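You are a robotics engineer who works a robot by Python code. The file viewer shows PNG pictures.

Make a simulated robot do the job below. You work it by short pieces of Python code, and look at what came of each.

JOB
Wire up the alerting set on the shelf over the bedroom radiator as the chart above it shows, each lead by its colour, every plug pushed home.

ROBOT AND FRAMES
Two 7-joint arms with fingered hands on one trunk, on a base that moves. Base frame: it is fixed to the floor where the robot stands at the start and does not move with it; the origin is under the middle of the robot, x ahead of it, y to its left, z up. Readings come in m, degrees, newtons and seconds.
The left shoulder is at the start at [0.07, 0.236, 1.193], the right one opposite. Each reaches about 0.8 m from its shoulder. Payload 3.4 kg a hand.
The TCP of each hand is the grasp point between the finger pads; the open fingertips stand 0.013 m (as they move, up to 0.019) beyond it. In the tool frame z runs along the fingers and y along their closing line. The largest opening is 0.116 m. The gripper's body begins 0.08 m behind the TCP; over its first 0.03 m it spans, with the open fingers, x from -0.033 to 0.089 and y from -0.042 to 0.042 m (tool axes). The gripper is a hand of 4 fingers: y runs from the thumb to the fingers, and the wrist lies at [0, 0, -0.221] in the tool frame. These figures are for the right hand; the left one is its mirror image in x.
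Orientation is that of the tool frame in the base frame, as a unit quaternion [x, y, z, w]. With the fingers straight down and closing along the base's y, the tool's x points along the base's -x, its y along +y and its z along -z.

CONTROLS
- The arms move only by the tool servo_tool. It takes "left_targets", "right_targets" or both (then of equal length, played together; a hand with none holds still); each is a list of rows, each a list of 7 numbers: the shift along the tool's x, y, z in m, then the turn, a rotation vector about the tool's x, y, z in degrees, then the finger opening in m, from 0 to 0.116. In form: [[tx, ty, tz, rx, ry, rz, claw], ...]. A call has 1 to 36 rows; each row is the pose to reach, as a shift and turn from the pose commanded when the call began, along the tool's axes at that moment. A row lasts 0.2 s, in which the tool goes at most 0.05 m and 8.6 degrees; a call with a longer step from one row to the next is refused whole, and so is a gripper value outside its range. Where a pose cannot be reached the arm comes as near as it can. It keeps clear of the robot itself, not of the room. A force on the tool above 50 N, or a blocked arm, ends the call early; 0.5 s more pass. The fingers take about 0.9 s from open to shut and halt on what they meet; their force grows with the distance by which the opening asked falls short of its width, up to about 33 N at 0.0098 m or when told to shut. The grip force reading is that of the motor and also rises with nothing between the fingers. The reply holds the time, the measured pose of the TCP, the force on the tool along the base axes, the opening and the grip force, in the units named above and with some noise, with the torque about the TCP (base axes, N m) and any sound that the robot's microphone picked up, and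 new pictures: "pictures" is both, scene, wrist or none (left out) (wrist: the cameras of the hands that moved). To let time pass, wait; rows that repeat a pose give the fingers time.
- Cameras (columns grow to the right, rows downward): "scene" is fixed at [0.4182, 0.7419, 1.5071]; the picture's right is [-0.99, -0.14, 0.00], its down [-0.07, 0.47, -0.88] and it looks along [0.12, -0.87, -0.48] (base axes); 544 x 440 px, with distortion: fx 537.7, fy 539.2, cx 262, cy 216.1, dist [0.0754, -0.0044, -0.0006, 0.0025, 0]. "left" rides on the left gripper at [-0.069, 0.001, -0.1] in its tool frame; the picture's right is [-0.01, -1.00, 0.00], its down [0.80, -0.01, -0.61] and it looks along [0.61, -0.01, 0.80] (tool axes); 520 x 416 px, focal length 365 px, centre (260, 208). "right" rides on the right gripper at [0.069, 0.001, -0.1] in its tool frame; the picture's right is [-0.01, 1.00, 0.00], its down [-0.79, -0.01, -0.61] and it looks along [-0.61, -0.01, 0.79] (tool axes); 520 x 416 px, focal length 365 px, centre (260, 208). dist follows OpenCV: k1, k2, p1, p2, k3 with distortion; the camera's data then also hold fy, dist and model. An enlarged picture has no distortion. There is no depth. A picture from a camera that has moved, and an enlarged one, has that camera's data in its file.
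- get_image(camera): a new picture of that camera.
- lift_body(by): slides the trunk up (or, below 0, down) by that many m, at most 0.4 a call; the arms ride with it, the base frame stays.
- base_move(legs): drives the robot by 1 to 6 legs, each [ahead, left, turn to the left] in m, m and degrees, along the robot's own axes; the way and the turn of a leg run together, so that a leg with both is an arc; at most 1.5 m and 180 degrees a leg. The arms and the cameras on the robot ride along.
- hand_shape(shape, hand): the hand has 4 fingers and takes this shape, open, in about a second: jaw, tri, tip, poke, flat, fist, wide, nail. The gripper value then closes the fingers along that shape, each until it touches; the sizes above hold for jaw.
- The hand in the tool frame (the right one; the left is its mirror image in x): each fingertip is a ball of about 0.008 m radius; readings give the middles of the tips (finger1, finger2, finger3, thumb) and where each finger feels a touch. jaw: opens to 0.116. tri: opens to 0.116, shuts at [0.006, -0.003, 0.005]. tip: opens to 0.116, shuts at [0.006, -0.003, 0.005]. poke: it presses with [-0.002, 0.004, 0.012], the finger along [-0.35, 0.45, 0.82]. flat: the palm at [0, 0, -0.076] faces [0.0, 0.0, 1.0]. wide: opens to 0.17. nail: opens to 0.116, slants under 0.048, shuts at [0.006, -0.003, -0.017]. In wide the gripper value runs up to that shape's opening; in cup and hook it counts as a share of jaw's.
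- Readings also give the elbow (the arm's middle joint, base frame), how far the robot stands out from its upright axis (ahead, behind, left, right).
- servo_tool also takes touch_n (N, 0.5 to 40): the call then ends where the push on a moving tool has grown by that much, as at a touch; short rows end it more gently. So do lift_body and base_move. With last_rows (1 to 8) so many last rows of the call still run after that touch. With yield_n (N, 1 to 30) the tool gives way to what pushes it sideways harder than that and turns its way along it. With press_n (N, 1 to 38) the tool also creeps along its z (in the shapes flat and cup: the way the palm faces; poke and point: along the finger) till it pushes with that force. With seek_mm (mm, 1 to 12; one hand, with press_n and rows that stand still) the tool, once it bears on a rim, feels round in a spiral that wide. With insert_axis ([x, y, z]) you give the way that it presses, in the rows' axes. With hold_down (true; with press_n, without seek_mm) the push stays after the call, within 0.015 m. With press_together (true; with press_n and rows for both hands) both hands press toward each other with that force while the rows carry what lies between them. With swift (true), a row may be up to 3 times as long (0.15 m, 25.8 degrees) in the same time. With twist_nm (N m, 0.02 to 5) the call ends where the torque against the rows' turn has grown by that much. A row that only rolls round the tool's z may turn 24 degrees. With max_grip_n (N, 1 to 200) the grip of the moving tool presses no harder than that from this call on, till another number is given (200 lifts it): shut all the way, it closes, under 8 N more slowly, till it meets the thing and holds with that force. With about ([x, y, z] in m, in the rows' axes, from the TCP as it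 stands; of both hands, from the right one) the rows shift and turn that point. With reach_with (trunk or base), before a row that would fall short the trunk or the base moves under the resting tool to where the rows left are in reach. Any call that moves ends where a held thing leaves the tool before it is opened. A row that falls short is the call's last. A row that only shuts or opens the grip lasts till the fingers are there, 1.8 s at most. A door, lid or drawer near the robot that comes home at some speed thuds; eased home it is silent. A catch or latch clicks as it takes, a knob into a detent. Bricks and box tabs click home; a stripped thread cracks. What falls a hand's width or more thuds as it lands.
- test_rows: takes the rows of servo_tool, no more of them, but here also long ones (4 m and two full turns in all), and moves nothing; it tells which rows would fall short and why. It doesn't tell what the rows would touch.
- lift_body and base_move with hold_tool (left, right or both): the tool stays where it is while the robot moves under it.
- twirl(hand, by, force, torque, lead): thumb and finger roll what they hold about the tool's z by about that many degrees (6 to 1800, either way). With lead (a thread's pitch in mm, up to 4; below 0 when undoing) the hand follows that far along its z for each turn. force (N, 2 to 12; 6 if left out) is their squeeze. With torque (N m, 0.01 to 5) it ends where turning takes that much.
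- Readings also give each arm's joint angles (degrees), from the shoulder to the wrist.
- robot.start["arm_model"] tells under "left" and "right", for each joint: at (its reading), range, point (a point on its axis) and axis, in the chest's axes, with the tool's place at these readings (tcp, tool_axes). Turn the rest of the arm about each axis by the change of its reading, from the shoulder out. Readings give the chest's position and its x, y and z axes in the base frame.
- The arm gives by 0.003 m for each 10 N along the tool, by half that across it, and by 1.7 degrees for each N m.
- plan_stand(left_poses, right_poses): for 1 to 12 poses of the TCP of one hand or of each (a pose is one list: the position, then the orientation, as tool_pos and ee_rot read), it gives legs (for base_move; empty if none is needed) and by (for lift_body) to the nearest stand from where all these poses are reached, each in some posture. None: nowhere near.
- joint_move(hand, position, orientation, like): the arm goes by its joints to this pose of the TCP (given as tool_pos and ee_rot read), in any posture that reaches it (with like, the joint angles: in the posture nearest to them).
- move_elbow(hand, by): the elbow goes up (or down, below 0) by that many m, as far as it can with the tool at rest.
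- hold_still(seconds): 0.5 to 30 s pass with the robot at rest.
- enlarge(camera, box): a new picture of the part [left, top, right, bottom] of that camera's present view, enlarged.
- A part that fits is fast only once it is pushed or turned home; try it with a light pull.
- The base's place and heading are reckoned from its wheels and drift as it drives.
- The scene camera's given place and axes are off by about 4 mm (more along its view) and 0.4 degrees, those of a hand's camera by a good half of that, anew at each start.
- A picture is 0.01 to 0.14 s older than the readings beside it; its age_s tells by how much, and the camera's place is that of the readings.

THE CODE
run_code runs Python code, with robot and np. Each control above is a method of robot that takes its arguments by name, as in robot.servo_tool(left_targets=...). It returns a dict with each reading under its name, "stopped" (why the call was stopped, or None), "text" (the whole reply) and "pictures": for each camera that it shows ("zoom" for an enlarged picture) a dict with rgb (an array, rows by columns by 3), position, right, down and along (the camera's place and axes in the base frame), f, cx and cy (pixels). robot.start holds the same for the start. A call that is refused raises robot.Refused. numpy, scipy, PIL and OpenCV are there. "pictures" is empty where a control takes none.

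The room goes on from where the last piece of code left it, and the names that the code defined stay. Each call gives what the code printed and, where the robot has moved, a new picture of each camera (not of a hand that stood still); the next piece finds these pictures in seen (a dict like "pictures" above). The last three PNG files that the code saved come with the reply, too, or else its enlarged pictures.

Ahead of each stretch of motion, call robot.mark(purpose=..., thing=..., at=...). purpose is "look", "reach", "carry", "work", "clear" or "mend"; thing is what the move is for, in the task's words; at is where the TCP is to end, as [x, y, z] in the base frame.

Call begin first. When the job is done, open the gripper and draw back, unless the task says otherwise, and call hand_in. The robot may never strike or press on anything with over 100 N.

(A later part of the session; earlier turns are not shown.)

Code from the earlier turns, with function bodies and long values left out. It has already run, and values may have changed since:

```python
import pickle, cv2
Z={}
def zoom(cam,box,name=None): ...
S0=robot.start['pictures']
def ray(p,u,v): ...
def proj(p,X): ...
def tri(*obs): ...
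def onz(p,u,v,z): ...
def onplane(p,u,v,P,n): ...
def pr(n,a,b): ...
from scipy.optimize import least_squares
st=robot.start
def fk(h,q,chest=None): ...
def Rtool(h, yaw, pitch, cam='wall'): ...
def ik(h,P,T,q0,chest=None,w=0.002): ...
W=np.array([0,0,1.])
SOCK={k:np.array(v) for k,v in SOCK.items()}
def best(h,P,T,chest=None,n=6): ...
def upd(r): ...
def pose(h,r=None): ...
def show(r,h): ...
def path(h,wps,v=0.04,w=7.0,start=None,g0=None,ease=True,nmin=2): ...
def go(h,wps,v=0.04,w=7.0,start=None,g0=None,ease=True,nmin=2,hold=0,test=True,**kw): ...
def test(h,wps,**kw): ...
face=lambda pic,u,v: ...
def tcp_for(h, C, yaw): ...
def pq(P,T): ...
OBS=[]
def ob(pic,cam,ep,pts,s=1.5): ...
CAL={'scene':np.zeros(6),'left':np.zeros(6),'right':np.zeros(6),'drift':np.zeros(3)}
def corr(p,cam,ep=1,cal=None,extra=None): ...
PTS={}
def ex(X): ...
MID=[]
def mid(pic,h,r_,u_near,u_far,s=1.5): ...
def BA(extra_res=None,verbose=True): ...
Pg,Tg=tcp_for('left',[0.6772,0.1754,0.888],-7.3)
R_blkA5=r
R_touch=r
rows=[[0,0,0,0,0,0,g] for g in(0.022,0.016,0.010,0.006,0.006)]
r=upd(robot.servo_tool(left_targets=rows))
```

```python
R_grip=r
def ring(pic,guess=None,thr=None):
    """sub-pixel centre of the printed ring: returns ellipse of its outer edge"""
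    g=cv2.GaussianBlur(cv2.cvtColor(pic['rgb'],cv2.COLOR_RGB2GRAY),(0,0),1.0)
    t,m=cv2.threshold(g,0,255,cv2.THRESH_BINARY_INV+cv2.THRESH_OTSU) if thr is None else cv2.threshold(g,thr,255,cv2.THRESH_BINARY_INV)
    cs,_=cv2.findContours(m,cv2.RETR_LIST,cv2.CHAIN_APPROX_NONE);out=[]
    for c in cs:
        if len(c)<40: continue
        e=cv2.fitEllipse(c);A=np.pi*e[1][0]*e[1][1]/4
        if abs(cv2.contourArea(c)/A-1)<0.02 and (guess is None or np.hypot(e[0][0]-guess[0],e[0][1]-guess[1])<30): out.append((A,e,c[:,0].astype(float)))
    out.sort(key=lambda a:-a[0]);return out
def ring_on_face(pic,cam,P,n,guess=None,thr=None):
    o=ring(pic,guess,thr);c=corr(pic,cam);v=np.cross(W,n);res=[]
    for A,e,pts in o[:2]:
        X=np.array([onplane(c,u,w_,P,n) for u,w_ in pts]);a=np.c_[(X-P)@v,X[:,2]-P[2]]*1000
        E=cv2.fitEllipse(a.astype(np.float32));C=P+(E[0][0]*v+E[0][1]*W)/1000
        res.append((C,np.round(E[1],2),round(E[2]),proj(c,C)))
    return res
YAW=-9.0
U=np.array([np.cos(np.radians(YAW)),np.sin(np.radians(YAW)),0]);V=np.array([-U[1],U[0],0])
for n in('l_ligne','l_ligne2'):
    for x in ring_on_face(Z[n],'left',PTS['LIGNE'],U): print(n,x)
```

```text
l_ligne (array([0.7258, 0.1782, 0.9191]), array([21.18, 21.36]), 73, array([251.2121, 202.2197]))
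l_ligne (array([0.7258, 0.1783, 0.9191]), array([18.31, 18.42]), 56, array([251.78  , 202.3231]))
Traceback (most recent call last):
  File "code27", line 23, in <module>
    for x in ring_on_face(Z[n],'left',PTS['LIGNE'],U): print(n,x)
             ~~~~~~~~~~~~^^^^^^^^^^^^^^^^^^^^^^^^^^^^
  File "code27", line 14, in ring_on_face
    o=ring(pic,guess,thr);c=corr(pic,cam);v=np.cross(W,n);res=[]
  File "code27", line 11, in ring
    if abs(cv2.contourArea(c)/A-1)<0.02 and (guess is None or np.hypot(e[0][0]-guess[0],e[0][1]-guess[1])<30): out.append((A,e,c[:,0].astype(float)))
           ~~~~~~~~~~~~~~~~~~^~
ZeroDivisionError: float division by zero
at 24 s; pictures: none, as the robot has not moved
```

```python
def ring(pic,guess=None,thr=None):
    g=cv2.GaussianBlur(cv2.cvtColor(pic['rgb'],cv2.COLOR_RGB2GRAY),(0,0),1.0)
    t,m=cv2.threshold(g,0,255,cv2.THRESH_BINARY_INV+cv2.THRESH_OTSU) if thr is None else cv2.threshold(g,thr,255,cv2.THRESH_BINARY_INV)
    cs,_=cv2.findContours(m,cv2.RETR_LIST,cv2.CHAIN_APPROX_NONE);out=[]
    for c in cs:
        if len(c)<40: continue
        e=cv2.fitEllipse(c);A=np.pi*e[1][0]*e[1][1]/4
        if A>50 and abs(cv2.contourArea(c)/A-1)<0.02 and (guess is None or np.hypot(e[0][0]-guess[0],e[0][1]-guess[1])<30): out.append((A,e,c[:,0].astype(float)))
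    out.sort(key=lambda a:-a[0]);return out
for n in('l_ligne','l_ligne2'):
    for x in ring_on_face(Z[n],'left',PTS['LIGNE'],U): print(n,x)
def diag(c):
    a=np.cross(np.r_[c[0],1],np.r_[c[2],1]);b=np.cross(np.r_[c[1],1],np.r_[c[3],1]);x=np.cross(a,b);return x[:2]/x[2]
c1=[(157,148),(344,152),(351,252),(156,247)];c2=[(161,130),(362,135),(372,267),(161,262)]
print(diag(c1),diag(c2))
for n,c in(('l_ligne',c1),('l_ligne2',c2)):
    X=np.array([onplane(corr(Z[n],'left'),u,v,PTS['LIGNE'],U) for u,v in c]);print((X-PTS['LIGNE'])@np.stack([V,W],1)*1000)
OBS[:]=[o for o in OBS if o[0]!='l_ligne']
ob('l_ligne','left',1,{'LIGNE':tuple(diag(c1))},1.5);ob('l_ligne2','left',1,{'LIGNE':tuple(diag(c2))},1.5)
ob('l_blkA6','left',1,{'nL':(335,407),'nR':(194,407)},2.5)
ob('l_blkA7','left',1,{'nL':(307,371),'nR':(209,371)},2.0)
BA(ex,verbose=['LIGNE','A1','A5','VIB','bAcord','bFL','bFR','nL','nR'])
```

```text
l_ligne (array([0.7258, 0.1782, 0.9191]), array([21.18, 21.36]), 73, array([251.2121, 202.2197]))
l_ligne (array([0.7258, 0.1783, 0.9191]), array([18.31, 18.42]), 56, array([251.78  , 202.3231]))
l_ligne2 (array([0.7258, 0.1779, 0.9171]), array([21.36, 21.47]), 102, array([262.75  , 199.7592]))
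l_ligne2 (array([0.7258, 0.178 , 0.9171]), array([18.42, 18.46]), 31, array([263.1966, 200.1716]))
[251.579  198.7021] [264.034  196.8989]
[[-6.0479 -4.7939]
 [ 7.0567 -4.9396]
 [ 7.0574  4.1891]
 [-6.0491  4.2411]]
[[-6.3333 -6.7959]
 [ 6.7574 -6.8055]
 [ 6.771   2.3218]
 [-6.3256  2.3297]]
rms 0.27507379461659 cost 16.33376172879273 mid [0.7143 0.9867]
scene [1.6441 0.8219 1.4343] [-0.0789  0.3367  0.0346]
left [ 2.1518  1.4403 -0.732 ] [-0.1498 -0.2515 -0.1027]
right [-1.056  -0.6814  4.781 ] [ 0.158  -0.027  -0.0534]
drift [-3.4164 -0.5381 -0.7598] []
A1 [ 0.695  -0.0191  0.9176] [1.1 0.9 2. ]
A5 [ 0.6651 -0.2093  0.9176] [1.4 1.2 2. ]
LIGNE [0.7262 0.1779 0.9175] [1.  0.4 2. ]
VIB [ 0.634  -0.4052  0.9176] [1.9 2.3 2.1]
bAcord [0.6537 0.178  0.8846] [0.7 0.3 2.1]
bFL [0.6939 0.1809 0.8903] [1.  0.4 2.6]
bFR [0.6924 0.1651 0.8899] [1.  0.4 2.6]
nL [0.7056 0.1774 0.8877] [1.  0.3 2.3]
nR [0.7044 0.1654 0.8876] [1.  0.4 2.3]
bad []
at 24 s; pictures: none, as the robot has not moved
```

```python
P,T=pose('left')
tip=(PTS['nL']+PTS['nR'])/2-[0,0,0.004]
tip_t=T.T@(tip-P);print('tip in tool',tip_t)
Tn=Rtool('left',YAW,0,'robot')
Pn=PTS['LIGNE']-0.010*U-Tn@tip_t;print(Pn,P)
robot.mark(purpose='carry',thing='black lead, plug to LIGNE',at=list(Pn+0.022*U))
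r=go('left',[(P+[0,0,0.012],T,0.006),(Pn,Tn,0.006)],v=0.010,g0=0.006,hold=1)
R1=r
pb=zoom('left',[215,190,295,320],'l_A_pre')
pb=zoom('scene',[80,335,150,395],'s_A_pre')
```

```text
tip in tool [ 0.0476 -0.0001  0.011 ]
[0.6693 0.1868 0.9286] [0.6578 0.1773 0.8947]
t 26.5 stopped stopped in row 7 (left hand): the held thing left the tool; the commanded pose is now the measured one | pos [0.6668 0.1861 0.9268] z [-0.0005 -0.006  -1.    ] y [-0.1516 -0.9884  0.006 ] F [-0.4, 0.2, -0.8] M [-0.03, 0.03, -0.04] open 0.0145 grip 29.8
   tips [[-0.0187, 0.002, -0.0012], [0.0187, 0.0117, 0.0031], [0.0195, -0.0124, 0.0026], [-0.0192, -0.008, 0.0009]] q [81.0, 37.0, -91.1, 94.1, -97.6, 83.7, 138.7] chest [0.1783, 0.049, 1.2213]
   > left_touch: [-, [0.0191, 0.0084, 0.0034], [0.0188, -0.0074, 0.0027], -]
   > left joints allow a turn about the tool's z of: [310.0, -30.0]
   > stops so far: 1
   > stopped in row 7 (left hand): the held thing left the tool; the commanded pose is now the measured one
at 27 s; pictures: scene, left, 063_zoom.png, 064_zoom.png
```

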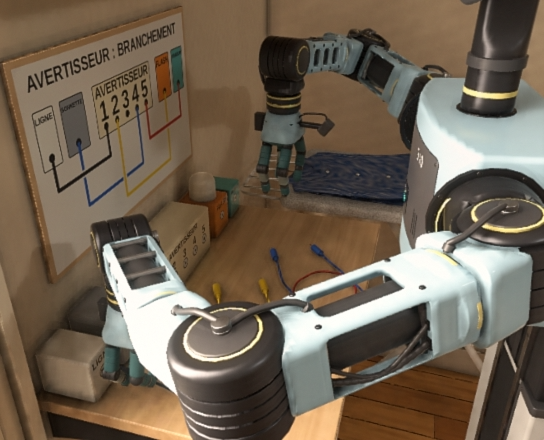

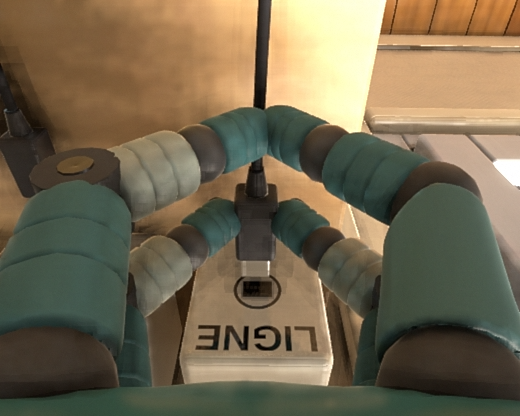

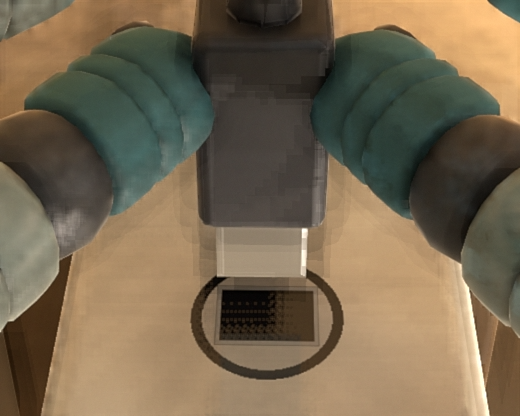

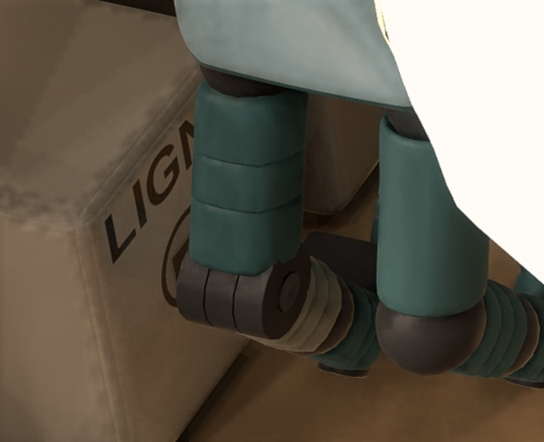

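```python
def avgpic(cam,box,name,n=6):
    """enlarged picture with the camera's pose averaged over several readings"""
    ps=[robot.get_image(camera=cam)['pictures'][cam] for i in range(n)]
    p=zoom(cam,box,name);ps.append(p)
    pos=np.array([q['position'] for q in ps]);al=np.array([q['along'] for q in ps])
    print('pose sd mm',pos.std(0)*1000,'deg',np.degrees(al.std(0)))
    for k in('position','right','down','along'): p[k]=np.mean([q[k] for q in ps],0)
    return p
p=avgpic('left',[222,250,292,312],'l_A_pre2')
for n in('l_blkA3','l_blkA4','l_ligne','l_blkA5','l_blkA6','l_ligne2'): print(n,Z[n]['position'],Z[n]['along'])
```

```text
pose sd mm [0.     0.0495 0.    ] deg [0.0026 0.     0.0026]
l_blkA3 [0.595  0.1864 1.0366] [ 0.601  -0.0684 -0.7963]
l_blkA4 [0.595  0.1864 1.0366] [ 0.601  -0.0684 -0.7963]
l_ligne [0.595  0.1864 1.0366] [ 0.601  -0.0684 -0.7963]
l_blkA5 [0.5868 0.1855 0.9998] [ 0.6013 -0.0685 -0.796 ]
l_blkA6 [0.5868 0.1855 0.9998] [ 0.6013 -0.0685 -0.796 ]
l_ligne2 [0.5868 0.1855 0.9998] [ 0.6013 -0.0685 -0.796 ]
at 29 s; pictures: 072_zoom.png
```

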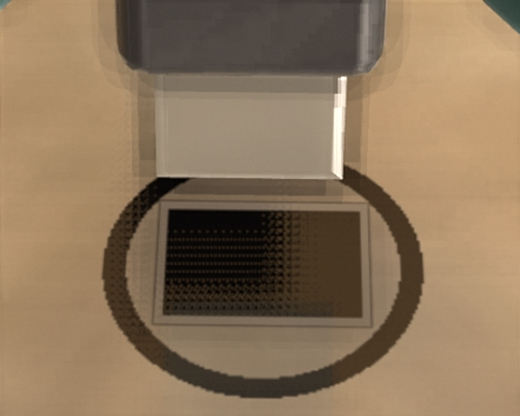

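```python
c3=[(168.5,209),(360.5,210.5),(362,318),(163,316)]
ob('l_A_pre2','left',1,{'LIGNE':tuple(diag(c3))},1.5)
GS=np.array([.0001,.0001,.0001,.0003,.0003,.0003])
def BA(extra_res=None,verbose=True):
    names=sorted({o[3] for o in OBS})
    X0=[]
    for n in names:
        oo=[(corr(Z[o[0]],o[1],o[2]),o[4],o[5]) for o in OBS if o[3]==n]
        X0.append(PTS[n] if n in PTS else tri(*oo)[0])
    x0=np.r_[CAL['scene'],CAL['left'],CAL['right'],CAL['drift'],CAL.get('drift2',np.zeros(3)),np.ravel(X0)]
    def unpack(x):
        return {'scene':x[:6],'left':x[6:12],'right':x[12:18],'drift':x[18:21],'drift2':x[21:24]},dict(zip(names,x[24:].reshape(-1,3)))
    def f(x):
        cal,X=unpack(x);res=[];cache={}
        for o in OBS:
            if o[0] not in cache: cache[o[0]]=corr(Z[o[0]],o[1],o[2],cal)
            res+=list((proj(cache[o[0]],X[o[3]])-o[4:6])/o[6])
        for pic,h,Pm,u,s_ in MID: res.append((proj(corr(Z[pic],h,1,cal),Pm)[0]-u)/s_)
        res+=list(cal['scene']/[.004,.004,.006,.007,.007,.007])
        for h in('left','right'): res+=list(cal[h]/[.0023,.0023,.003,.004,.004,.004])
        res+=list(cal['drift']/[.004,.004,.005]);res+=list(cal['drift2']/[.004,.004,.005])
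        zs=np.array([X[n][2] for n in SOCK if n in X]);res+=list((zs-zs.mean())/.0004)
        if extra_res: res+=list(extra_res(X))
        return np.array(res)
    s=least_squares(f,x0,x_scale=1e-3)
    cal,X=unpack(s.x);CAL.update({k:v.copy() for k,v in cal.items()});PTS.update(X)
    if verbose:
        print('rms',np.sqrt(np.mean(s.fun[:2*len(OBS)]**2)),'cost',s.cost,'mid',s.fun[2*len(OBS):2*len(OBS)+len(MID)])
        for k,v in CAL.items(): print(k,v[:3]*1000,np.degrees(v[3:]))
        cov=np.linalg.inv(s.jac.T@s.jac);sd=np.sqrt(np.diag(cov))[24:].reshape(-1,3)
        for n,e in zip(names,sd):
            if verbose is True or n in verbose: print(n,X[n],np.round(e*1000,1))
        bad=[(o[0],o[3],np.round(s.fun[2*i:2*i+2],1)) for i,o in enumerate(OBS) if np.abs(s.fun[2*i:2*i+2]).max()>2.0];print('bad',bad)
print('three close views',tri(*[(corr(Z[n],'left'),*diag(c)) for n,c in(('l_ligne',c1),('l_ligne2',c2),('l_A_pre2',c3))]))
for a_,b_ in((0,1),(0,2),(1,2)):
    L_=(('l_ligne',c1),('l_ligne2',c2),('l_A_pre2',c3));print(tri(*[(corr(Z[n],'left'),*diag(c)) for n,c in(L_[a_],L_[b_])]))
print('nose',tri((corr(Z['l_blkA4'],'left'),254.5,373),(corr(Z['l_blkA6'],'left'),264.5,407),(corr(Z['l_blkA7'],'left'),258,371)))
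BA(ex,verbose=['LIGNE','A1','A5','VIB','bAcord','bFL','bFR','nL','nR'])
for n in('l_blkA3','l_blkA5','l_blkA7','l_blkA8','l_A_pre2'): print(n,Z[n]['position'],Z[n]['along'],Z[n]['right'])
```

```text
three close views (array([0.7316, 0.1775, 0.9139]), [0.3, 0.2, 0.5])
(array([0.7319, 0.1777, 0.9135]), [0.1, 0.1])
(array([0.724 , 0.1784, 0.9207]), [0.0, 0.0])
(array([0.7327, 0.1773, 0.9131]), [0.3, 0.3])
nose (array([0.7096, 0.171 , 0.8828]), [0.2, 0.2, 0.2])
rms 0.8541459157268874 cost 65.65364129798127 mid [1.554  1.8929]
scene [ 0.0497 -0.6703 -2.5754] [-0.2207  0.3508 -0.0764]
left [ 2.1432  0.5132 -1.8726] [-0.136  -0.3828 -0.0554]
right [-4.2364  0.2749  5.8022] [ 0.2557  0.2384 -0.0506]
drift [-3.3029 -1.8302 -0.0213] []
drift2 [-0.  0. -0.] []
A1 [ 0.6975 -0.0204  0.9147] [0.9 0.7 1.7]
A5 [ 0.6675 -0.2113  0.9146] [1.1 0.8 1.7]
LIGNE [0.7295 0.1773 0.9146] [0.6 0.2 1.7]
VIB [ 0.6363 -0.408   0.9146] [1.6 1.6 1.8]
bAcord [0.6549 0.1777 0.8814] [0.5 0.2 1.8]
bFL [0.6962 0.1805 0.8864] [0.8 0.2 2.3]
bFR [0.6946 0.1643 0.886 ] [0.8 0.3 2.3]
nL [0.7082 0.1769 0.8837] [0.7 0.2 1.8]
nR [0.7069 0.1646 0.8836] [0.7 0.2 1.8]
bad [('s_lig', 'bAcord', array([2., 0.])), ('l_blkA4', 'bAcord', array([-0.1,  2.2])), ('r_units2', 'A5', array([-1.1, -2.1])), ('l_ligne', 'LIGNE', array([-2.2,  0.1])), ('l_ligne2', 'LIGNE', array([-0.7,  2.7])), ('l_A_pre2', 'LIGNE', array([ 3.1, -3.6]))]
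l_blkA3 [0.595  0.1864 1.0366] [ 0.601  -0.0684 -0.7963] [0.1155 0.9933 0.0018]
l_blkA5 [0.5868 0.1855 0.9998] [ 0.6013 -0.0685 -0.796 ] [0.1151 0.9934 0.0015]
l_blkA7 [0.5862 0.1858 0.9924] [ 0.6017 -0.0671 -0.796 ] [0.1157 0.9933 0.0037]
l_blkA8 [0.5864 0.1855 0.9928] [ 0.6012 -0.068  -0.7963] [0.1156 0.9933 0.0025]
l_A_pre2 [0.5969 0.1972 1.026 ] [ 0.6009 -0.0925 -0.794 ] [ 0.1437  0.9896 -0.0065]
at 29 s; pictures: none, as the robot has not moved
```

```python
g=robot.get_image(camera='left');print(g.keys());print(g['text'])
rs=[robot.hold_still(seconds=0.5) for i in range(3)]
for x in rs: print(x['left_tool_pos'],x['left_ee_rot'],x['left_joint angles'],x['chest position'],fk('left',x['left_joint angles'],x['chest position'])[0])
g=robot.get_image(camera='left')['pictures']['left'];print(g['position'],g['along'],g['right'])
def camtool(pic,x,h):
    P,T=pose(h,x);return T.T@(pic['position']-P),T.T@pic['along'],T.T@pic['right']
print('start',camtool(S0['left'],st,'left'),camtool(S0['right'],st,'right'))
print('A5',camtool(Z['l_blkA5'],R_blkA5,'left'));print('A7',camtool(Z['l_blkA7'],R_touch,'left'));print('A8',camtool(Z['l_blkA8'],R_grip,'left'));print('now',camtool(g,R1,'left'))
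for x in rs: print(camtool(g,x,'left'))
```

```text
dict_keys(['stopped', 'text', 'taken', 'pictures'])
taken
[0.6667, 0.186, 0.9267] [0.997, -0.076, 0.0, 0.003] [81.0, 37.0, -91.1, 94.1, -97.6, 83.7, 138.7] [0.1782, 0.0491, 1.2213] [0.6646 0.1862 0.9287]
[0.6667, 0.186, 0.9267] [0.997, -0.076, 0.0, 0.003] [81.0, 37.0, -91.1, 94.1, -97.6, 83.7, 138.7] [0.1782, 0.0491, 1.2213] [0.6646 0.1862 0.9287]
[0.6667, 0.186, 0.9267] [0.997, -0.076, 0.0, 0.003] [81.0, 37.0, -91.1, 94.1, -97.6, 83.7, 138.7] [0.1782, 0.0491, 1.2213] [0.6646 0.1862 0.9287]
[0.5969 0.1971 1.026 ] [ 0.6008 -0.0925 -0.7941] [ 0.1437  0.9896 -0.0065]
start (array([-0.0688, -0.0011, -0.0988]), array([ 0.6064, -0.0064,  0.7951]), array([-0.0118, -1.    ,  0.0011])) (array([ 0.069 ,  0.0011, -0.0983]), array([-0.6086, -0.0072,  0.7935]), array([-0.0114,  1.    ,  0.0002]))
A5 (array([-0.0707,  0.0003, -0.0986]), array([ 0.6068, -0.0062,  0.7947]), array([-0.0107, -1.    ,  0.0004]))
A7 (array([-0.072 ,  0.0007, -0.098 ]), array([ 0.6056, -0.0059,  0.7959]), array([-0.0101, -1.    ,  0.0003]))
A8 (array([-0.0719,  0.0006, -0.0981]), array([ 0.6051, -0.0066,  0.7962]), array([-0.0102, -1.    , -0.0005]))
now (array([-0.0707,  0.0003, -0.0992]), array([ 0.6075, -0.0044,  0.7944]), array([-0.008 , -1.    ,  0.0005]))
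(array([-0.0706,  0.0002, -0.0993]), array([ 0.6075, -0.0044,  0.7944]), array([-0.008 , -1.    ,  0.0005]))
(array([-0.0706,  0.0002, -0.0993]), array([ 0.6075, -0.0044,  0.7944]), array([-0.008 , -1.    ,  0.0005]))
(array([-0.0706,  0.0002, -0.0993]), array([ 0.6075, -0.0044,  0.7944]), array([-0.008 , -1.    ,  0.0005]))
at 33 s; pictures: scene
```

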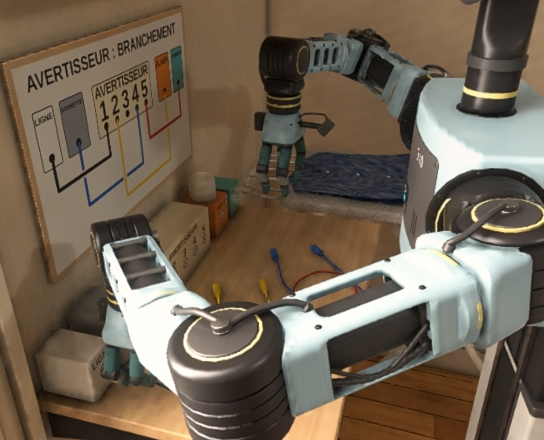

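```python
def nrm(p,u,v): return np.array([(u-p['cx'])/p['f'],(v-p['cy'])/p['f']])*364.8+[260,208]
print('nose before/after lift',nrm(Z['l_blkA8'],261.5,371),nrm(Z['l_A_pre2'],250,177.5),'body front',nrm(Z['l_blkA8'],263,316),nrm(Z['l_A_pre2'],251,73))
GS=None
c=corr(Z['l_A_pre2'],'left')
for xs in(0.7255,0.7285):
    S=onplane(c,*diag(c3),[xs,0.1778,0.918],U)
    X=np.array([onplane(c,u,v,S,U) for u,v in c3]);print('S',S,'rect',(X-S)@np.stack([V,W],1)*1000)
    for e in(-0.001,0,0.001):
        z=S[2]+0.004+e
        a=onz(c,157,177,z);b=onz(c,343,178.5,z);a2=onz(c,157,75,z);b2=onz(c,346,76,z)
        m=(a+b)/2;m2=(a2+b2)/2
        print(' e',e,'width',round(np.linalg.norm(a-b)*1000,2),'du,dv',np.round([(m-S)@U*1000,(m-S)@V*1000],2),'yaw',np.degrees(np.arctan2(*(m-m2)[[1,0]])).round(1),'edge yaw',np.degrees(np.arctan2(*(b-a)[[1,0]])).round(1)-90)
c=corr(seen['left'],'left') if 'left' in seen else None
c=corr(Z['l_A_pre'],'left')
p=zoom('left',[160,330,360,400],'l_top')
```

```text
nose before/after lift [255.4425 277.0256] [255.5143 276.4475] body front [255.8752 261.1609] [255.6634 260.8743]
S [0.7255 0.1777 0.9185] rect [[-6.67   -4.5845]
 [ 6.6699 -4.7267]
 [ 6.6435  4.5663]
 [-6.5861  4.6673]]
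 e -0.001 width 11.92 du,dv [-11.82  -0.87] yaw -9.4 edge yaw -8.299999999999997
 e 0 width 11.81 du,dv [-12.94  -0.85] yaw -9.4 edge yaw -8.299999999999997
 e 0.001 width 11.69 du,dv [-14.06  -0.83] yaw -9.4 edge yaw -8.299999999999997
S [0.7284 0.1772 0.916 ] rect [[-6.8211 -4.6883]
 [ 6.821  -4.8338]
 [ 6.794   4.6697]
 [-6.7353  4.773 ]]
 e -0.001 width 12.19 du,dv [-12.02  -0.89] yaw -9.4 edge yaw -8.299999999999997
 e 0 width 12.08 du,dv [-13.14  -0.87] yaw -9.4 edge yaw -8.299999999999997
 e 0.001 width 11.97 du,dv [-14.26  -0.85] yaw -9.4 edge yaw -8.299999999999997
at 35 s; pictures: 079_zoom.png
```

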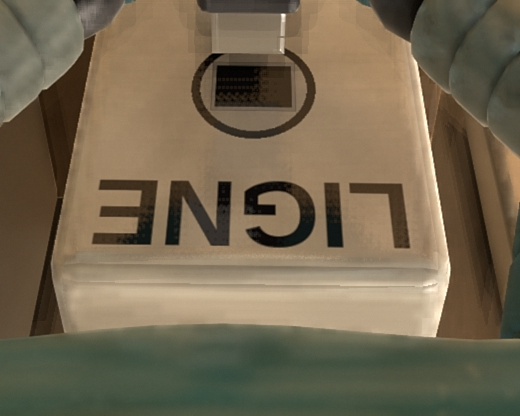

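```python
def feed(h,off,steps,g,**kw):
    """rows: world offset 'off' taken up over the first rows while advancing along U by the cumulative steps"""
    P,T=pose(h);rows=[];s=0
    for i,d in enumerate(steps):
        s+=d;f=min(1,(i+1)/2)
        rows.append([*map(float,T.T@(np.array(off)*f+s*U)),0,0,0,g])
    r=upd(robot.servo_tool(**{h+'_targets':rows},**kw));show(r,h)
    P2,_=pose(h,r);print('   moved u,v,w mm',np.round(np.array([U,V,W])@(P2-P)*1000,1),'F uvw',np.round(np.array([U,V,W])@np.array(r[h+'_contact_force']),1))
    return r
robot.mark(purpose='work',thing='black plug into LIGNE',at=list(pose('left')[0]+0.025*U))
r=feed('left',0.0009*V+0.0005*W,[0.003,0.003,0.003]+[0.0015]*11,0.006,touch_n=4)
p=zoom('left',[215,200,295,300],'l_A_in')
```

```text
t 37.7 stopped stopped in row 9 (left hand): the force on the tool changed by as much as was asked; the commanded pose now lies on the row's line, as far along as the tool got | pos [0.682  0.1845 0.9266] z [-0.0005 -0.006  -1.    ] y [-0.1516 -0.9884  0.006 ] F [1.7, 0.3, -0.3] M [-0.01, -0.03, 0.0] open 0.0145 grip 30.0
   tips [[-0.0187, 0.002, -0.0012], [0.0187, 0.0117, 0.0031], [0.0195, -0.0124, 0.0026], [-0.0192, -0.008, 0.0009]] q [81.2, 34.9, -90.7, 89.7, -97.2, 83.8, 136.3] chest [0.1788, 0.049, 1.2213]
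   > left_touch: [-, [0.0193, 0.0082, 0.0027], [0.0189, -0.0078, 0.0029], -]
   > left joints allow a turn about the tool's z of: [300.0, -30.0]
   > stops so far: 1
   > stopped in row 9 (left hand): the force on the tool changed by as much as was asked; the commanded pose now lies on the row's line, as far along as the tool got
   moved u,v,w mm [15.3  0.8 -0.2] F uvw [ 1.6  0.6 -0.3]
at 38 s; pictures: scene, left, 081_zoom.png
```

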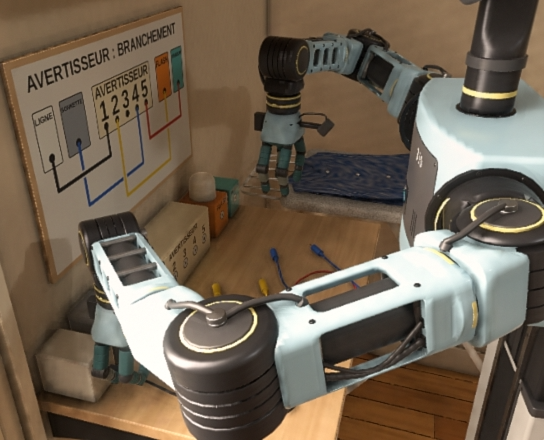

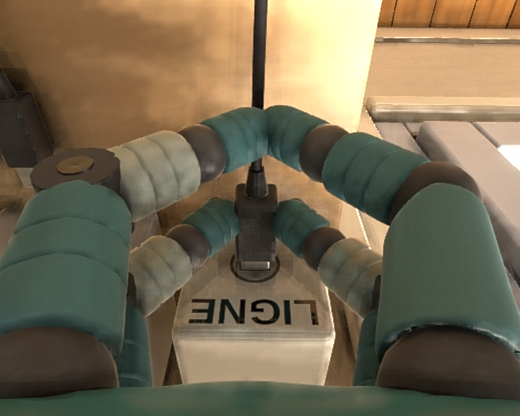

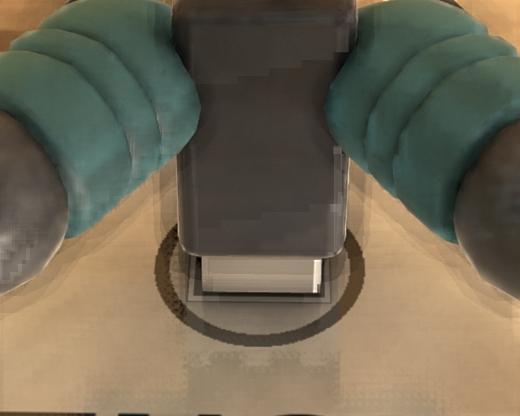

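```python
r=feed('left',np.zeros(3),[0.001]*14,0.006,touch_n=15)
p=zoom('left',[215,200,295,300],'l_A_in2')
```

```text
t 43.6 stopped None | pos [0.6898 0.1828 0.9256] z [-0.0043 -0.0037 -1.    ] y [-0.1535 -0.9881  0.0043] F [-13.4, 1.6, 1.3] M [0.0, 0.02, 0.03] open 0.0145 grip 29.6
   tips [[-0.0187, 0.002, -0.0012], [0.0187, 0.0117, 0.0031], [0.0195, -0.0124, 0.0026], [-0.0192, -0.008, 0.0009]] q [81.1, 32.8, -90.6, 85.5, -96.7, 84.1, 134.3] chest [0.1761, 0.0483, 1.2209]
   > left_touch: [-, [0.0189, 0.0088, 0.0025], [0.0187, -0.0085, 0.0033], -]
   > left joints allow a turn about the tool's z of: [300.0, -40.0]
   > heard: snap
   > stops so far: 1
   moved u,v,w mm [ 8.  -0.5 -1. ] F uvw [-13.5  -0.5   1.3]
at 44 s; pictures: scene, left, 084_zoom.png
```

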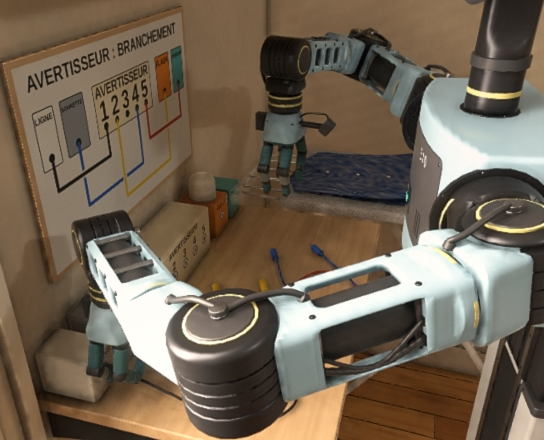

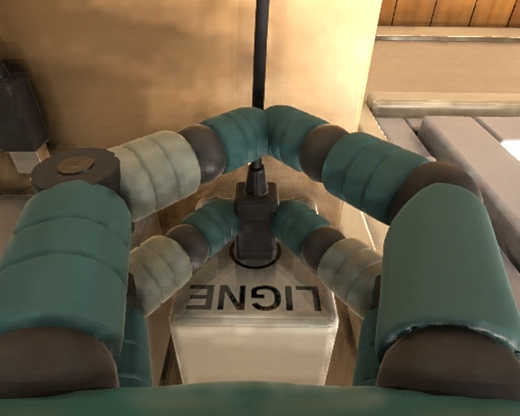

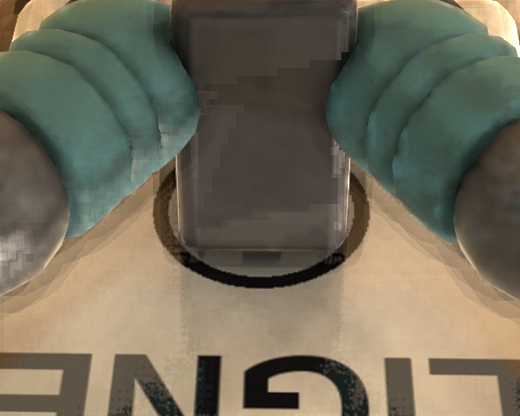

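```python
R_home=r
r=feed('left',np.zeros(3),[-0.003,-0.003,-0.001,0,0],0.006)
p=zoom('left',[215,200,295,300],'l_A_in3')
```

```text
t 46.8 stopped None | pos [0.6893 0.1833 0.9262] z [-0.0005 -0.006  -1.    ] y [-0.1516 -0.9884  0.006 ] F [0.8, -1.0, 1.0] M [0.01, -0.02, 0.01] open 0.0145 grip 29.6
   tips [[-0.0187, 0.002, -0.0012], [0.0187, 0.0117, 0.0031], [0.0195, -0.0124, 0.0026], [-0.0192, -0.008, 0.0009]] q [81.1, 33.8, -90.5, 87.5, -97.1, 83.9, 135.3] chest [0.1795, 0.0482, 1.2211]
   > left_mean force: [0.21, -0.09, 0.37]
   > left_touch: [-, [0.0193, 0.0081, 0.0034], [0.0193, -0.0089, 0.0034], -]
   > left joints allow a turn about the tool's z of: [300.0, -40.0]
   > stops so far: 1
   moved u,v,w mm [-0.6  0.4  0.6] F uvw [ 0.9 -0.9  1. ]
at 47 s; pictures: scene, 087_zoom.png
```

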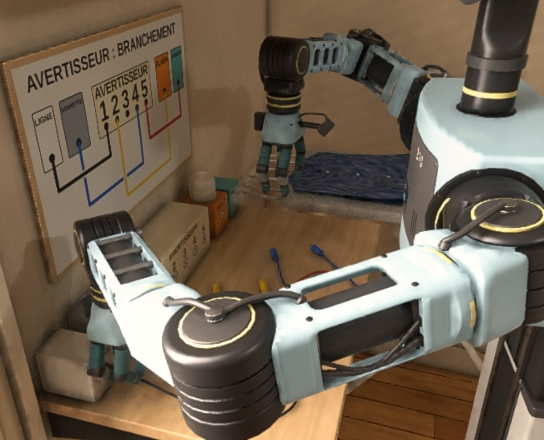

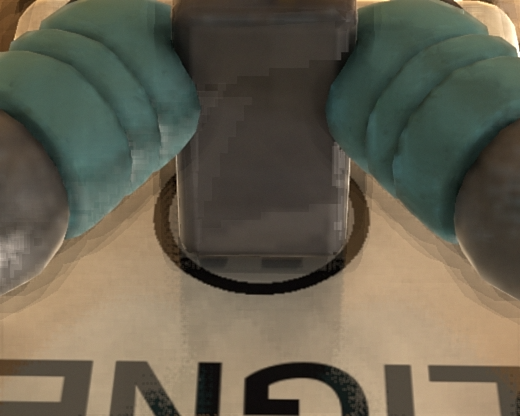

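```python
R_rest=r
r=feed('left',np.zeros(3),[-0.001,0,0],0.006)
p=zoom('left',[215,200,295,300],'l_A_in4')
p=zoom('left',[0,60,120,220],'l_B0')
```

```text
t 49.7 stopped None | pos [0.689  0.1834 0.9263] z [-0.0005 -0.006  -1.    ] y [-0.1516 -0.9884  0.006 ] F [5.0, -0.7, -1.0] M [0.01, -0.06, 0.04] open 0.0145 grip 29.2
   tips [[-0.0187, 0.002, -0.0012], [0.0187, 0.0117, 0.0031], [0.0195, -0.0124, 0.0026], [-0.0192, -0.008, 0.0009]] q [81.2, 34.0, -90.5, 87.9, -97.1, 83.9, 135.6] chest [0.1809, 0.0479, 1.2206]
   > left_mean force: [4.01, -0.57, -0.52]
   > left_touch: [-, [0.0196, 0.0085, 0.0029], [0.0187, -0.0085, 0.0031], -]
   > left joints allow a turn about the tool's z of: [300.0, -40.0]
   > stops so far: 1
   moved u,v,w mm [-0.3  0.1  0.1] F uvw [ 5.   0.1 -1. ]
at 50 s; pictures: scene, 090_zoom.png, 091_zoom.png
```

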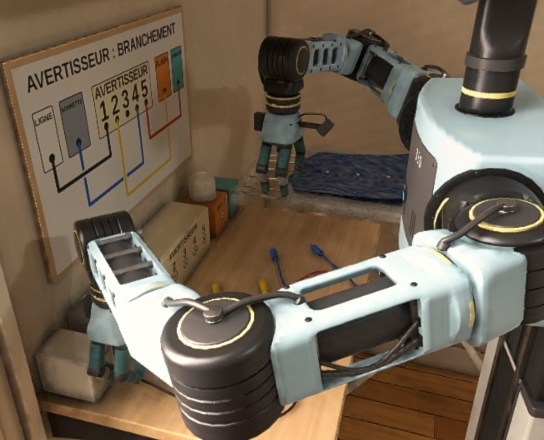

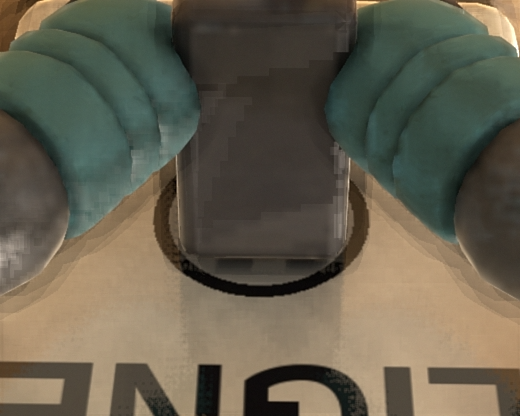

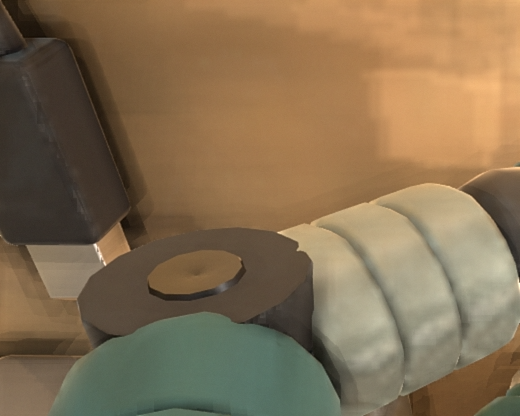

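```python
P,T=pose('left')
robot.mark(purpose='clear',thing='black plug in LIGNE',at=list(P+[0,0,0.02]))
r=upd(robot.servo_tool(left_targets=[[0.001,0,0,0,0,0,0.016],[0.001,0,0,0,0,0,0.026],[0.001,0,0,0,0,0,0.030]]));show(r,'left')
P,T=pose('left')
Pg,Tg=tcp_for('left',[0.6655,0.0863,0.888],-6.6)
robot.mark(purpose='reach',thing='black lead, plug for AVERTISSEUR 1',at=list(Pg))
wp=[(P+[0,0,0.026]-0.006*U,T,0.030),(np.r_[Pg[0]+0.008,Pg[1]+0.035,0.950],Tg,0.030),(np.r_[Pg[:2],0.930],Tg,0.030),(np.r_[Pg[:2],0.912],Tg,0.030)]
r=go('left',wp,v=0.022,g0=0.030,hold=1)
R_B0=r
p=zoom('left',[190,90,330,330],'l_B1')
p=zoom('left',[215,145,295,265],'l_B2')
```

```text
t 51.8 stopped None | pos [0.6888 0.1838 0.9265] z [-0.0025 -0.0058 -1.    ] y [-0.1516 -0.9884  0.0061] F [-0.9, 0.8, 0.3] M [-0.02, -0.02, -0.03] open 0.0297 grip 0.0
   tips [[-0.0186, 0.0229, 0.0048], [0.0182, 0.0224, 0.005], [0.0188, -0.0224, 0.0041], [-0.0195, -0.0231, 0.005]] q [81.2, 33.8, -90.5, 87.5, -97.1, 84.0, 135.3] chest [0.1794, 0.0469, 1.2209]
   > left_mean force: [-0.32, -0.05, -0.25]
   > left joints allow a turn about the tool's z of: [300.0, -40.0]
   > stops so far: 1
t 54.1 stopped None | pos [0.6439 0.0888 0.9104] z [ 0.0019 -0.0021 -1.    ] y [-0.1178 -0.993   0.0019] F [0.5, 0.2, 0.4] M [-0.01, 0.0, -0.02] open 0.0297 grip 0.2
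   tips [[-0.0186, 0.0229, 0.0048], [0.0182, 0.0224, 0.005], [0.0188, -0.0224, 0.0041], [-0.0195, -0.0231, 0.005]] q [79.1, 21.8, -91.8, 89.6, -100.2, 84.0, 151.7] chest [0.1794, 0.0466, 1.2209]
   > left joints allow a turn about the tool's z of: [320.0, -20.0]
   > stops so far: 1
at 54 s; pictures: scene, left, 095_zoom.png, 096_zoom.png
```

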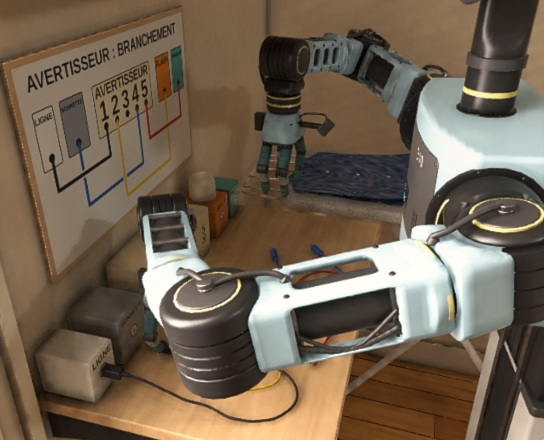

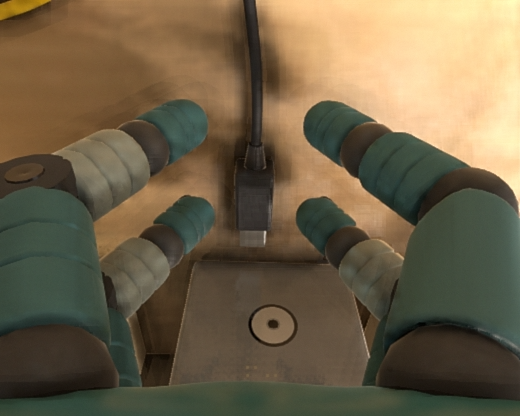

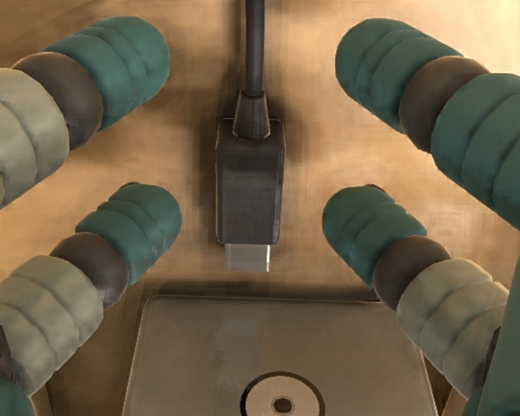

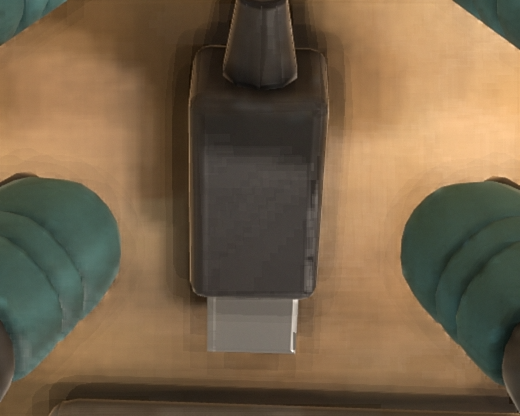

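```python
def toolcam(p,h):
    """the picture with the camera placed in the tool frame (nominal mount, plus the fitted sideways offset)"""
    q=dict(p)
    if h=='left': pos=np.array([-0.0700,0.0003,-0.099]);al=np.array([0.6066,-0.006,0.795]);ri=np.array([-0.0103,-1,0.0004])
    else: pos=np.array([0.069,0.001,-0.099]);al=np.array([-0.608,-0.007,0.794]);ri=np.array([-0.0105,1,0.0002])
    al/=np.linalg.norm(al);ri-=al*(ri@al);ri/=np.linalg.norm(ri)
    q.update(position=pos,along=al,right=ri,down=np.cross(al,ri))
    return corr(q,h,1,{h:TCAL[h],'drift':np.zeros(3)})
TCAL={'left':np.r_[0.0021,0.0012,0,np.radians([-0.17,-0.22,-0.08])],'right':np.zeros(6)}
def tz(p,h,u,v,z): return onz(toolcam(p,h),u,v,z)
a=Z['l_blkA8'];b=Z['l_B2']
zA=0.001;zB=zA+(pose('left')[0][2]-0.8947)
FA=tz(a,'left',263,316,zA);BA_=tz(a,'left',264,118,zA);print('A',FA,BA_)
FB=tz(b,'left',253.5,297,zB);BB=tz(b,'left',260,100,zB);print('B',FB,BB,np.degrees(np.arctan2(*(FB-BB)[[1,0]])),np.degrees(np.arctan2(*(FA-BA_)[[1,0]])))
print('nose',tz(a,'left',261.5,371,zA+0.002),tz(b,'left',252,352,zB+0.002))
print('finger mid',tz(b,'left',261,255,0.003),tz(Z['l_B1'],'left',252.5,62,0.003))
```

```text
A [ 0.0346 -0.0007  0.001 ] [ 0.0066 -0.0007  0.001 ]
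B [0.0324 0.0007 0.0167] [ 0.0042 -0.0001  0.0167] 1.5612349866816233 0.07599826823660648
nose [ 0.046  -0.0005  0.003 ] [0.0435 0.0009 0.0187]
finger mid [ 0.0147 -0.0004  0.003 ] [-0.0215 -0.0005  0.003 ]
at 54 s; pictures: none, as the robot has not moved
```

```python
def descend(h,dx,dy,drz,dz,g,gclose,touch=2.5):
    fr=[0.45,0.75,0.9]
    rows=[[dx*min(1,f/0.75),dy*min(1,f/0.75),dz*f,0,0,drz*min(1,f/0.75),g] for f in fr]
    z=dz*0.9
    while z<dz+0.0025:
        z+=0.001;rows.append([dx,dy,z,0,0,drz,g])
    r=upd(robot.servo_tool(**{h+'_targets':rows},touch_n=touch));show(r,h);return r
rows=[[-0.001,0.0003,0.006,0,0,0.7,0.030],[-0.002,0.0005,0.012,0,0,1.3,0.030],[-0.002,0.0005,0.0152,0,0,1.3,0.028]]+[[-0.002,0.0005,0.0157,0,0,1.3,g] for g in(0.022,0.016,0.010,0.006,0.006)]
r=upd(robot.servo_tool(left_targets=rows));show(r,'left')
R_gripB=r
p=zoom('left',[215,170,295,290],'l_B3')
```

```text
t 57.7 stopped None | pos [0.6436 0.0894 0.8963] z [-0.002   0.0001 -1.    ] y [-0.1356 -0.9908  0.0001] F [0.3, 0.7, 0.7] M [0.0, 0.0, -0.01] open 0.0099 grip 15.0
   tips [[-0.0189, 0.0033, 0.0007], [0.0188, 0.0133, 0.0044], [0.0191, -0.0139, 0.0044], [-0.0186, -0.007, 0.0016]] q [77.7, 21.4, -92.8, 88.7, -101.5, 82.5, 150.5] chest [0.1793, 0.0465, 1.2209]
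   > left_mean force: [0.15, 0.01, 0.14]
   > left_touch: [-, [0.0193, 0.0073, 0.0042], [0.0188, -0.009, 0.0044], -]
   > left joints allow a turn about the tool's z of: [320.0, -20.0]
   > stops so far: 1
at 58 s; pictures: scene, left, 099_zoom.png
```

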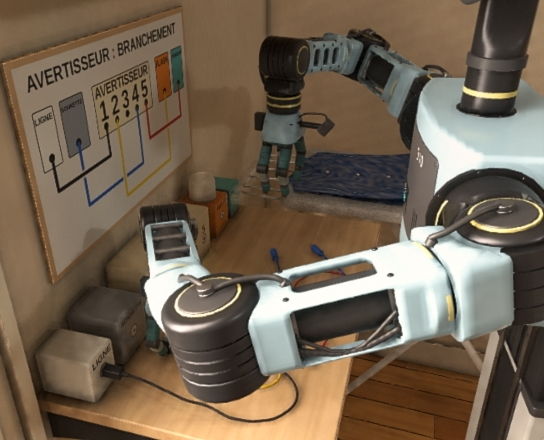

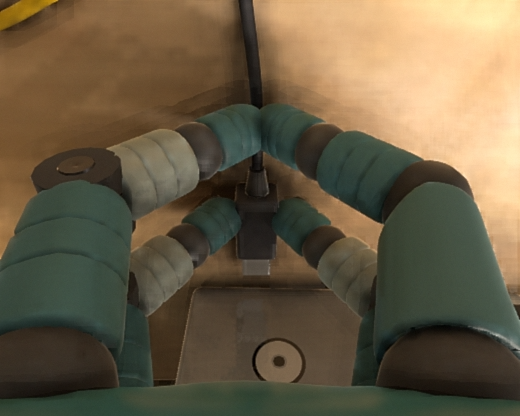

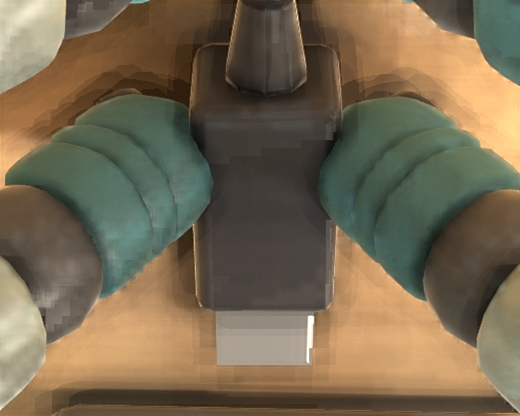

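```python
P,T=pose('left')
Hm=np.array([0.6893,0.1833,0])+np.r_[(np.array([0.6947,-0.0189])-[0.7258,0.1778]),0]+[0,0,0.9275]
Tn=Rtool('left',YAW,0,'robot');Pn=Hm-0.021*U
wp=[(P+[0,0,0.014],T,0.0),(P+(Pn-P)*[0.3,0.3,0]+[0,0,0.030],Tn,0.0),(Pn,Tn,0.0)]
t=test('left',wp,v=0.02,g0=0.0)
if 'every row is in reach' in t['text']:
    robot.mark(purpose='carry',thing='black lead, plug to AVERTISSEUR 1',at=list(Hm))
    rows=[[0,0,0,0,0,0,0.0]]*2+path('left',wp,v=0.02,g0=0.0);rows.append(rows[-1])
    r=upd(robot.servo_tool(left_targets=rows));show(r,'left')
    p=zoom('left',[222,245,292,315],'l_B_pre')
```

```text
8 rows: every row is in reach
left fingertips at the last pose, as now bent (base frame): [[0.618, -0.011, 0.926], [0.654, -0.026, 0.923], [0.659, 0.0, 0.923], [0.62, -0.001, 0.925]]
t 59.4 stopped stopped in row 5 (left hand): the held thing left the tool; the commanded pose is now the measured one | pos [0.6444 0.0873 0.9043] z [-0.0019  0.0021 -1.    ] y [-0.1376 -0.9905 -0.0019] F [0.5, 0.0, 0.4] M [0.01, 0.03, 0.01] open 0.0101 grip 32.9
   tips [[-0.0196, 0.0028, 0.0008], [0.0195, 0.012, 0.0044], [0.0193, -0.0129, 0.004], [-0.0193, -0.0056, 0.0006]] q [78.4, 21.2, -92.2, 89.2, -100.9, 83.5, 150.8] chest [0.1795, 0.0469, 1.2209]
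   > left_touch: [-, [0.0186, 0.0074, 0.0042], [0.0189, -0.0081, 0.0039], -]
   > left joints allow a turn about the tool's z of: [320.0, -20.0]
   > stops so far: 1
   > stopped in row 5 (left hand): the held thing left the tool; the commanded pose is now the measured one
at 60 s; pictures: scene, left, 103_zoom.png
```

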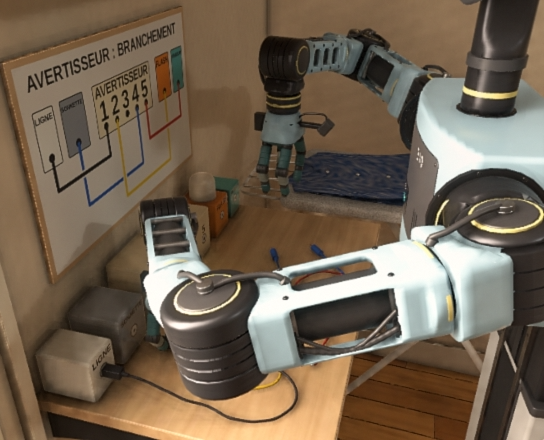

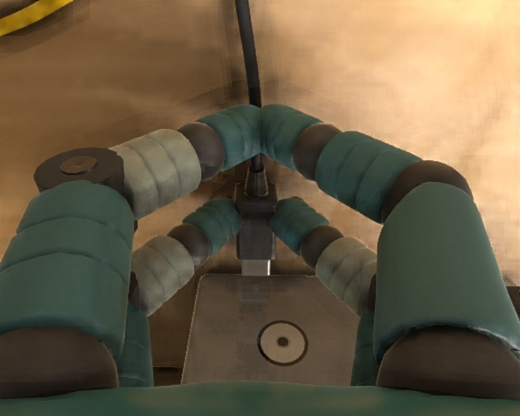

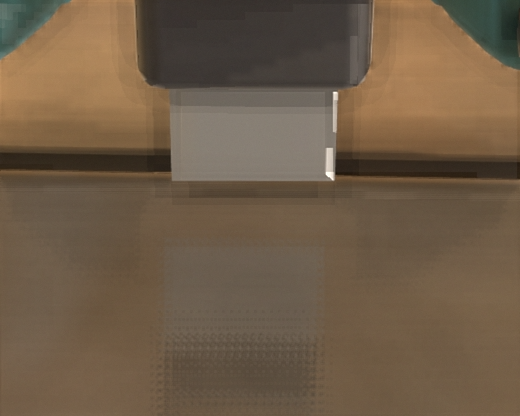

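```python
print(nrm(Z['l_B3'],265,365),nrm(Z['l_B_pre'],253,181))
P,T=pose('left')
wp=[(P+(Pn-P)*[0.3,0.3,0]+[0,0,0.021],Tn,0.0),(Pn,Tn,0.0)]
r=go('left',wp,v=0.022,g0=0.0,hold=1)
p=zoom('left',[222,245,292,315],'l_B_pre')
```

```text
[256.4521 275.2949] [255.8272 275.4546]
t 63.5 stopped None | pos [ 0.6362 -0.0103  0.9286] z [ 0.0058 -0.0025 -1.    ] y [-0.1575 -0.9875  0.0015] F [0.7, 0.4, 0.1] M [0.02, -0.05, -0.01] open 0.0101 grip 33.2
   tips [[-0.0196, 0.0028, 0.0008], [0.0195, 0.012, 0.0044], [0.0193, -0.0129, 0.004], [-0.0193, -0.0056, 0.0006]] q [80.2, 3.2, -90.5, 75.7, -99.5, 86.3, 153.8] chest [0.1788, 0.0477, 1.2217]
   > left_touch: [-, [0.0189, 0.0085, 0.004], [0.0188, -0.0078, 0.0039], -]
   > left joints allow a turn about the tool's z of: [320.0, -20.0]
   > stops so far: 1
at 64 s; pictures: scene, left, 106_zoom.png
```

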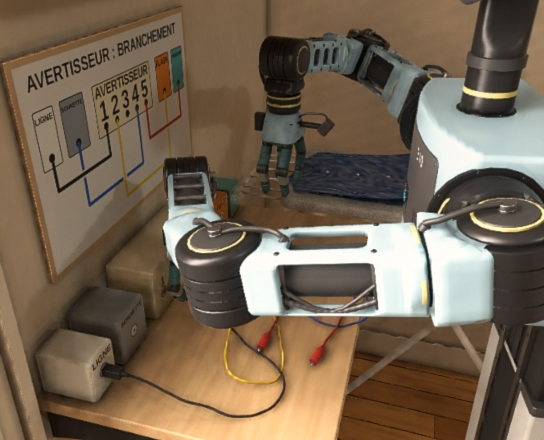

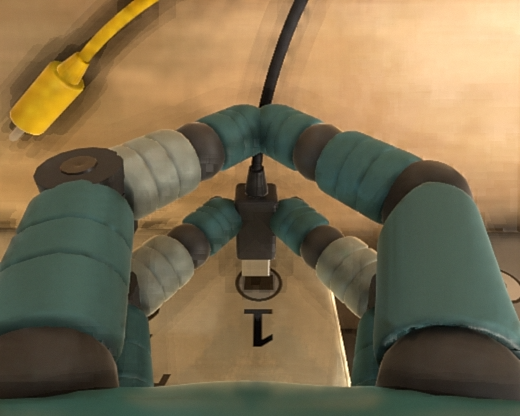

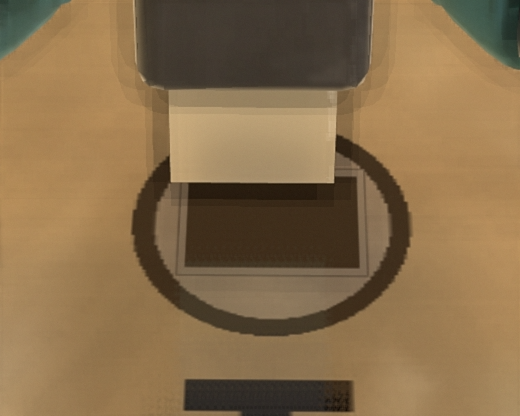

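```python
def wcam(p,h): return corr(p,h)
def by_width(c,a,b,w):
    """3-D midpoint of two picture points a known level distance apart (across the view)"""
    o,d1=ray(c,*a);_,d2=ray(c,*b)
    d1=d1/(d1@c['along']);d2=d2/(d2@c['along']);s=w/np.linalg.norm(d1-d2)
    return o+s*(d1+d2)/2
UVW=np.array([U,V,W])
for n,rl,rr,cen,na,nb,top in(('l_A_pre2',(102.5,270),(424,270),diag(c3),(157,177),(343,178.5),((163,316),(362,318))),('l_B_pre',(132,227),(411,227),diag([(188,176),(357,177),(360,267.5),(186,267)]),(171,182),(334.5,183),((186,267),(360,267.5)))):
    c=wcam(Z[n],'left')
    Sr=by_width(c,rl,rr,0.0212);S=onplane(c,*cen,Sr,U)
    N=by_width(c,na,nb,0.0118);Tp=by_width(c,*top,0.0133)
    print(n,'S',S,'nose top - S',UVW@(N-S)*1000,'nose - top edge',UVW@(N-Tp)*1000, 'if level', UVW@(onz(c,*((np.array(na)+nb)/2),S[2]+0.004)-S)*1000)
```

```text
l_A_pre2 S [0.722  0.1783 0.9214] nose top - S [-9.4594 -0.8769  1.0901] nose - top edge [-13.6668  -0.8651  -0.0356] if level [-12.7165  -0.8191   4.    ]
l_B_pre S [ 0.6925 -0.0193  0.9198] nose top - S [-8.949  -1.4496  4.1049] nose - top edge [-12.1379  -1.4776   2.3   ] if level [-8.8312 -1.4517  4.    ]
at 64 s; pictures: none, as the robot has not moved
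```

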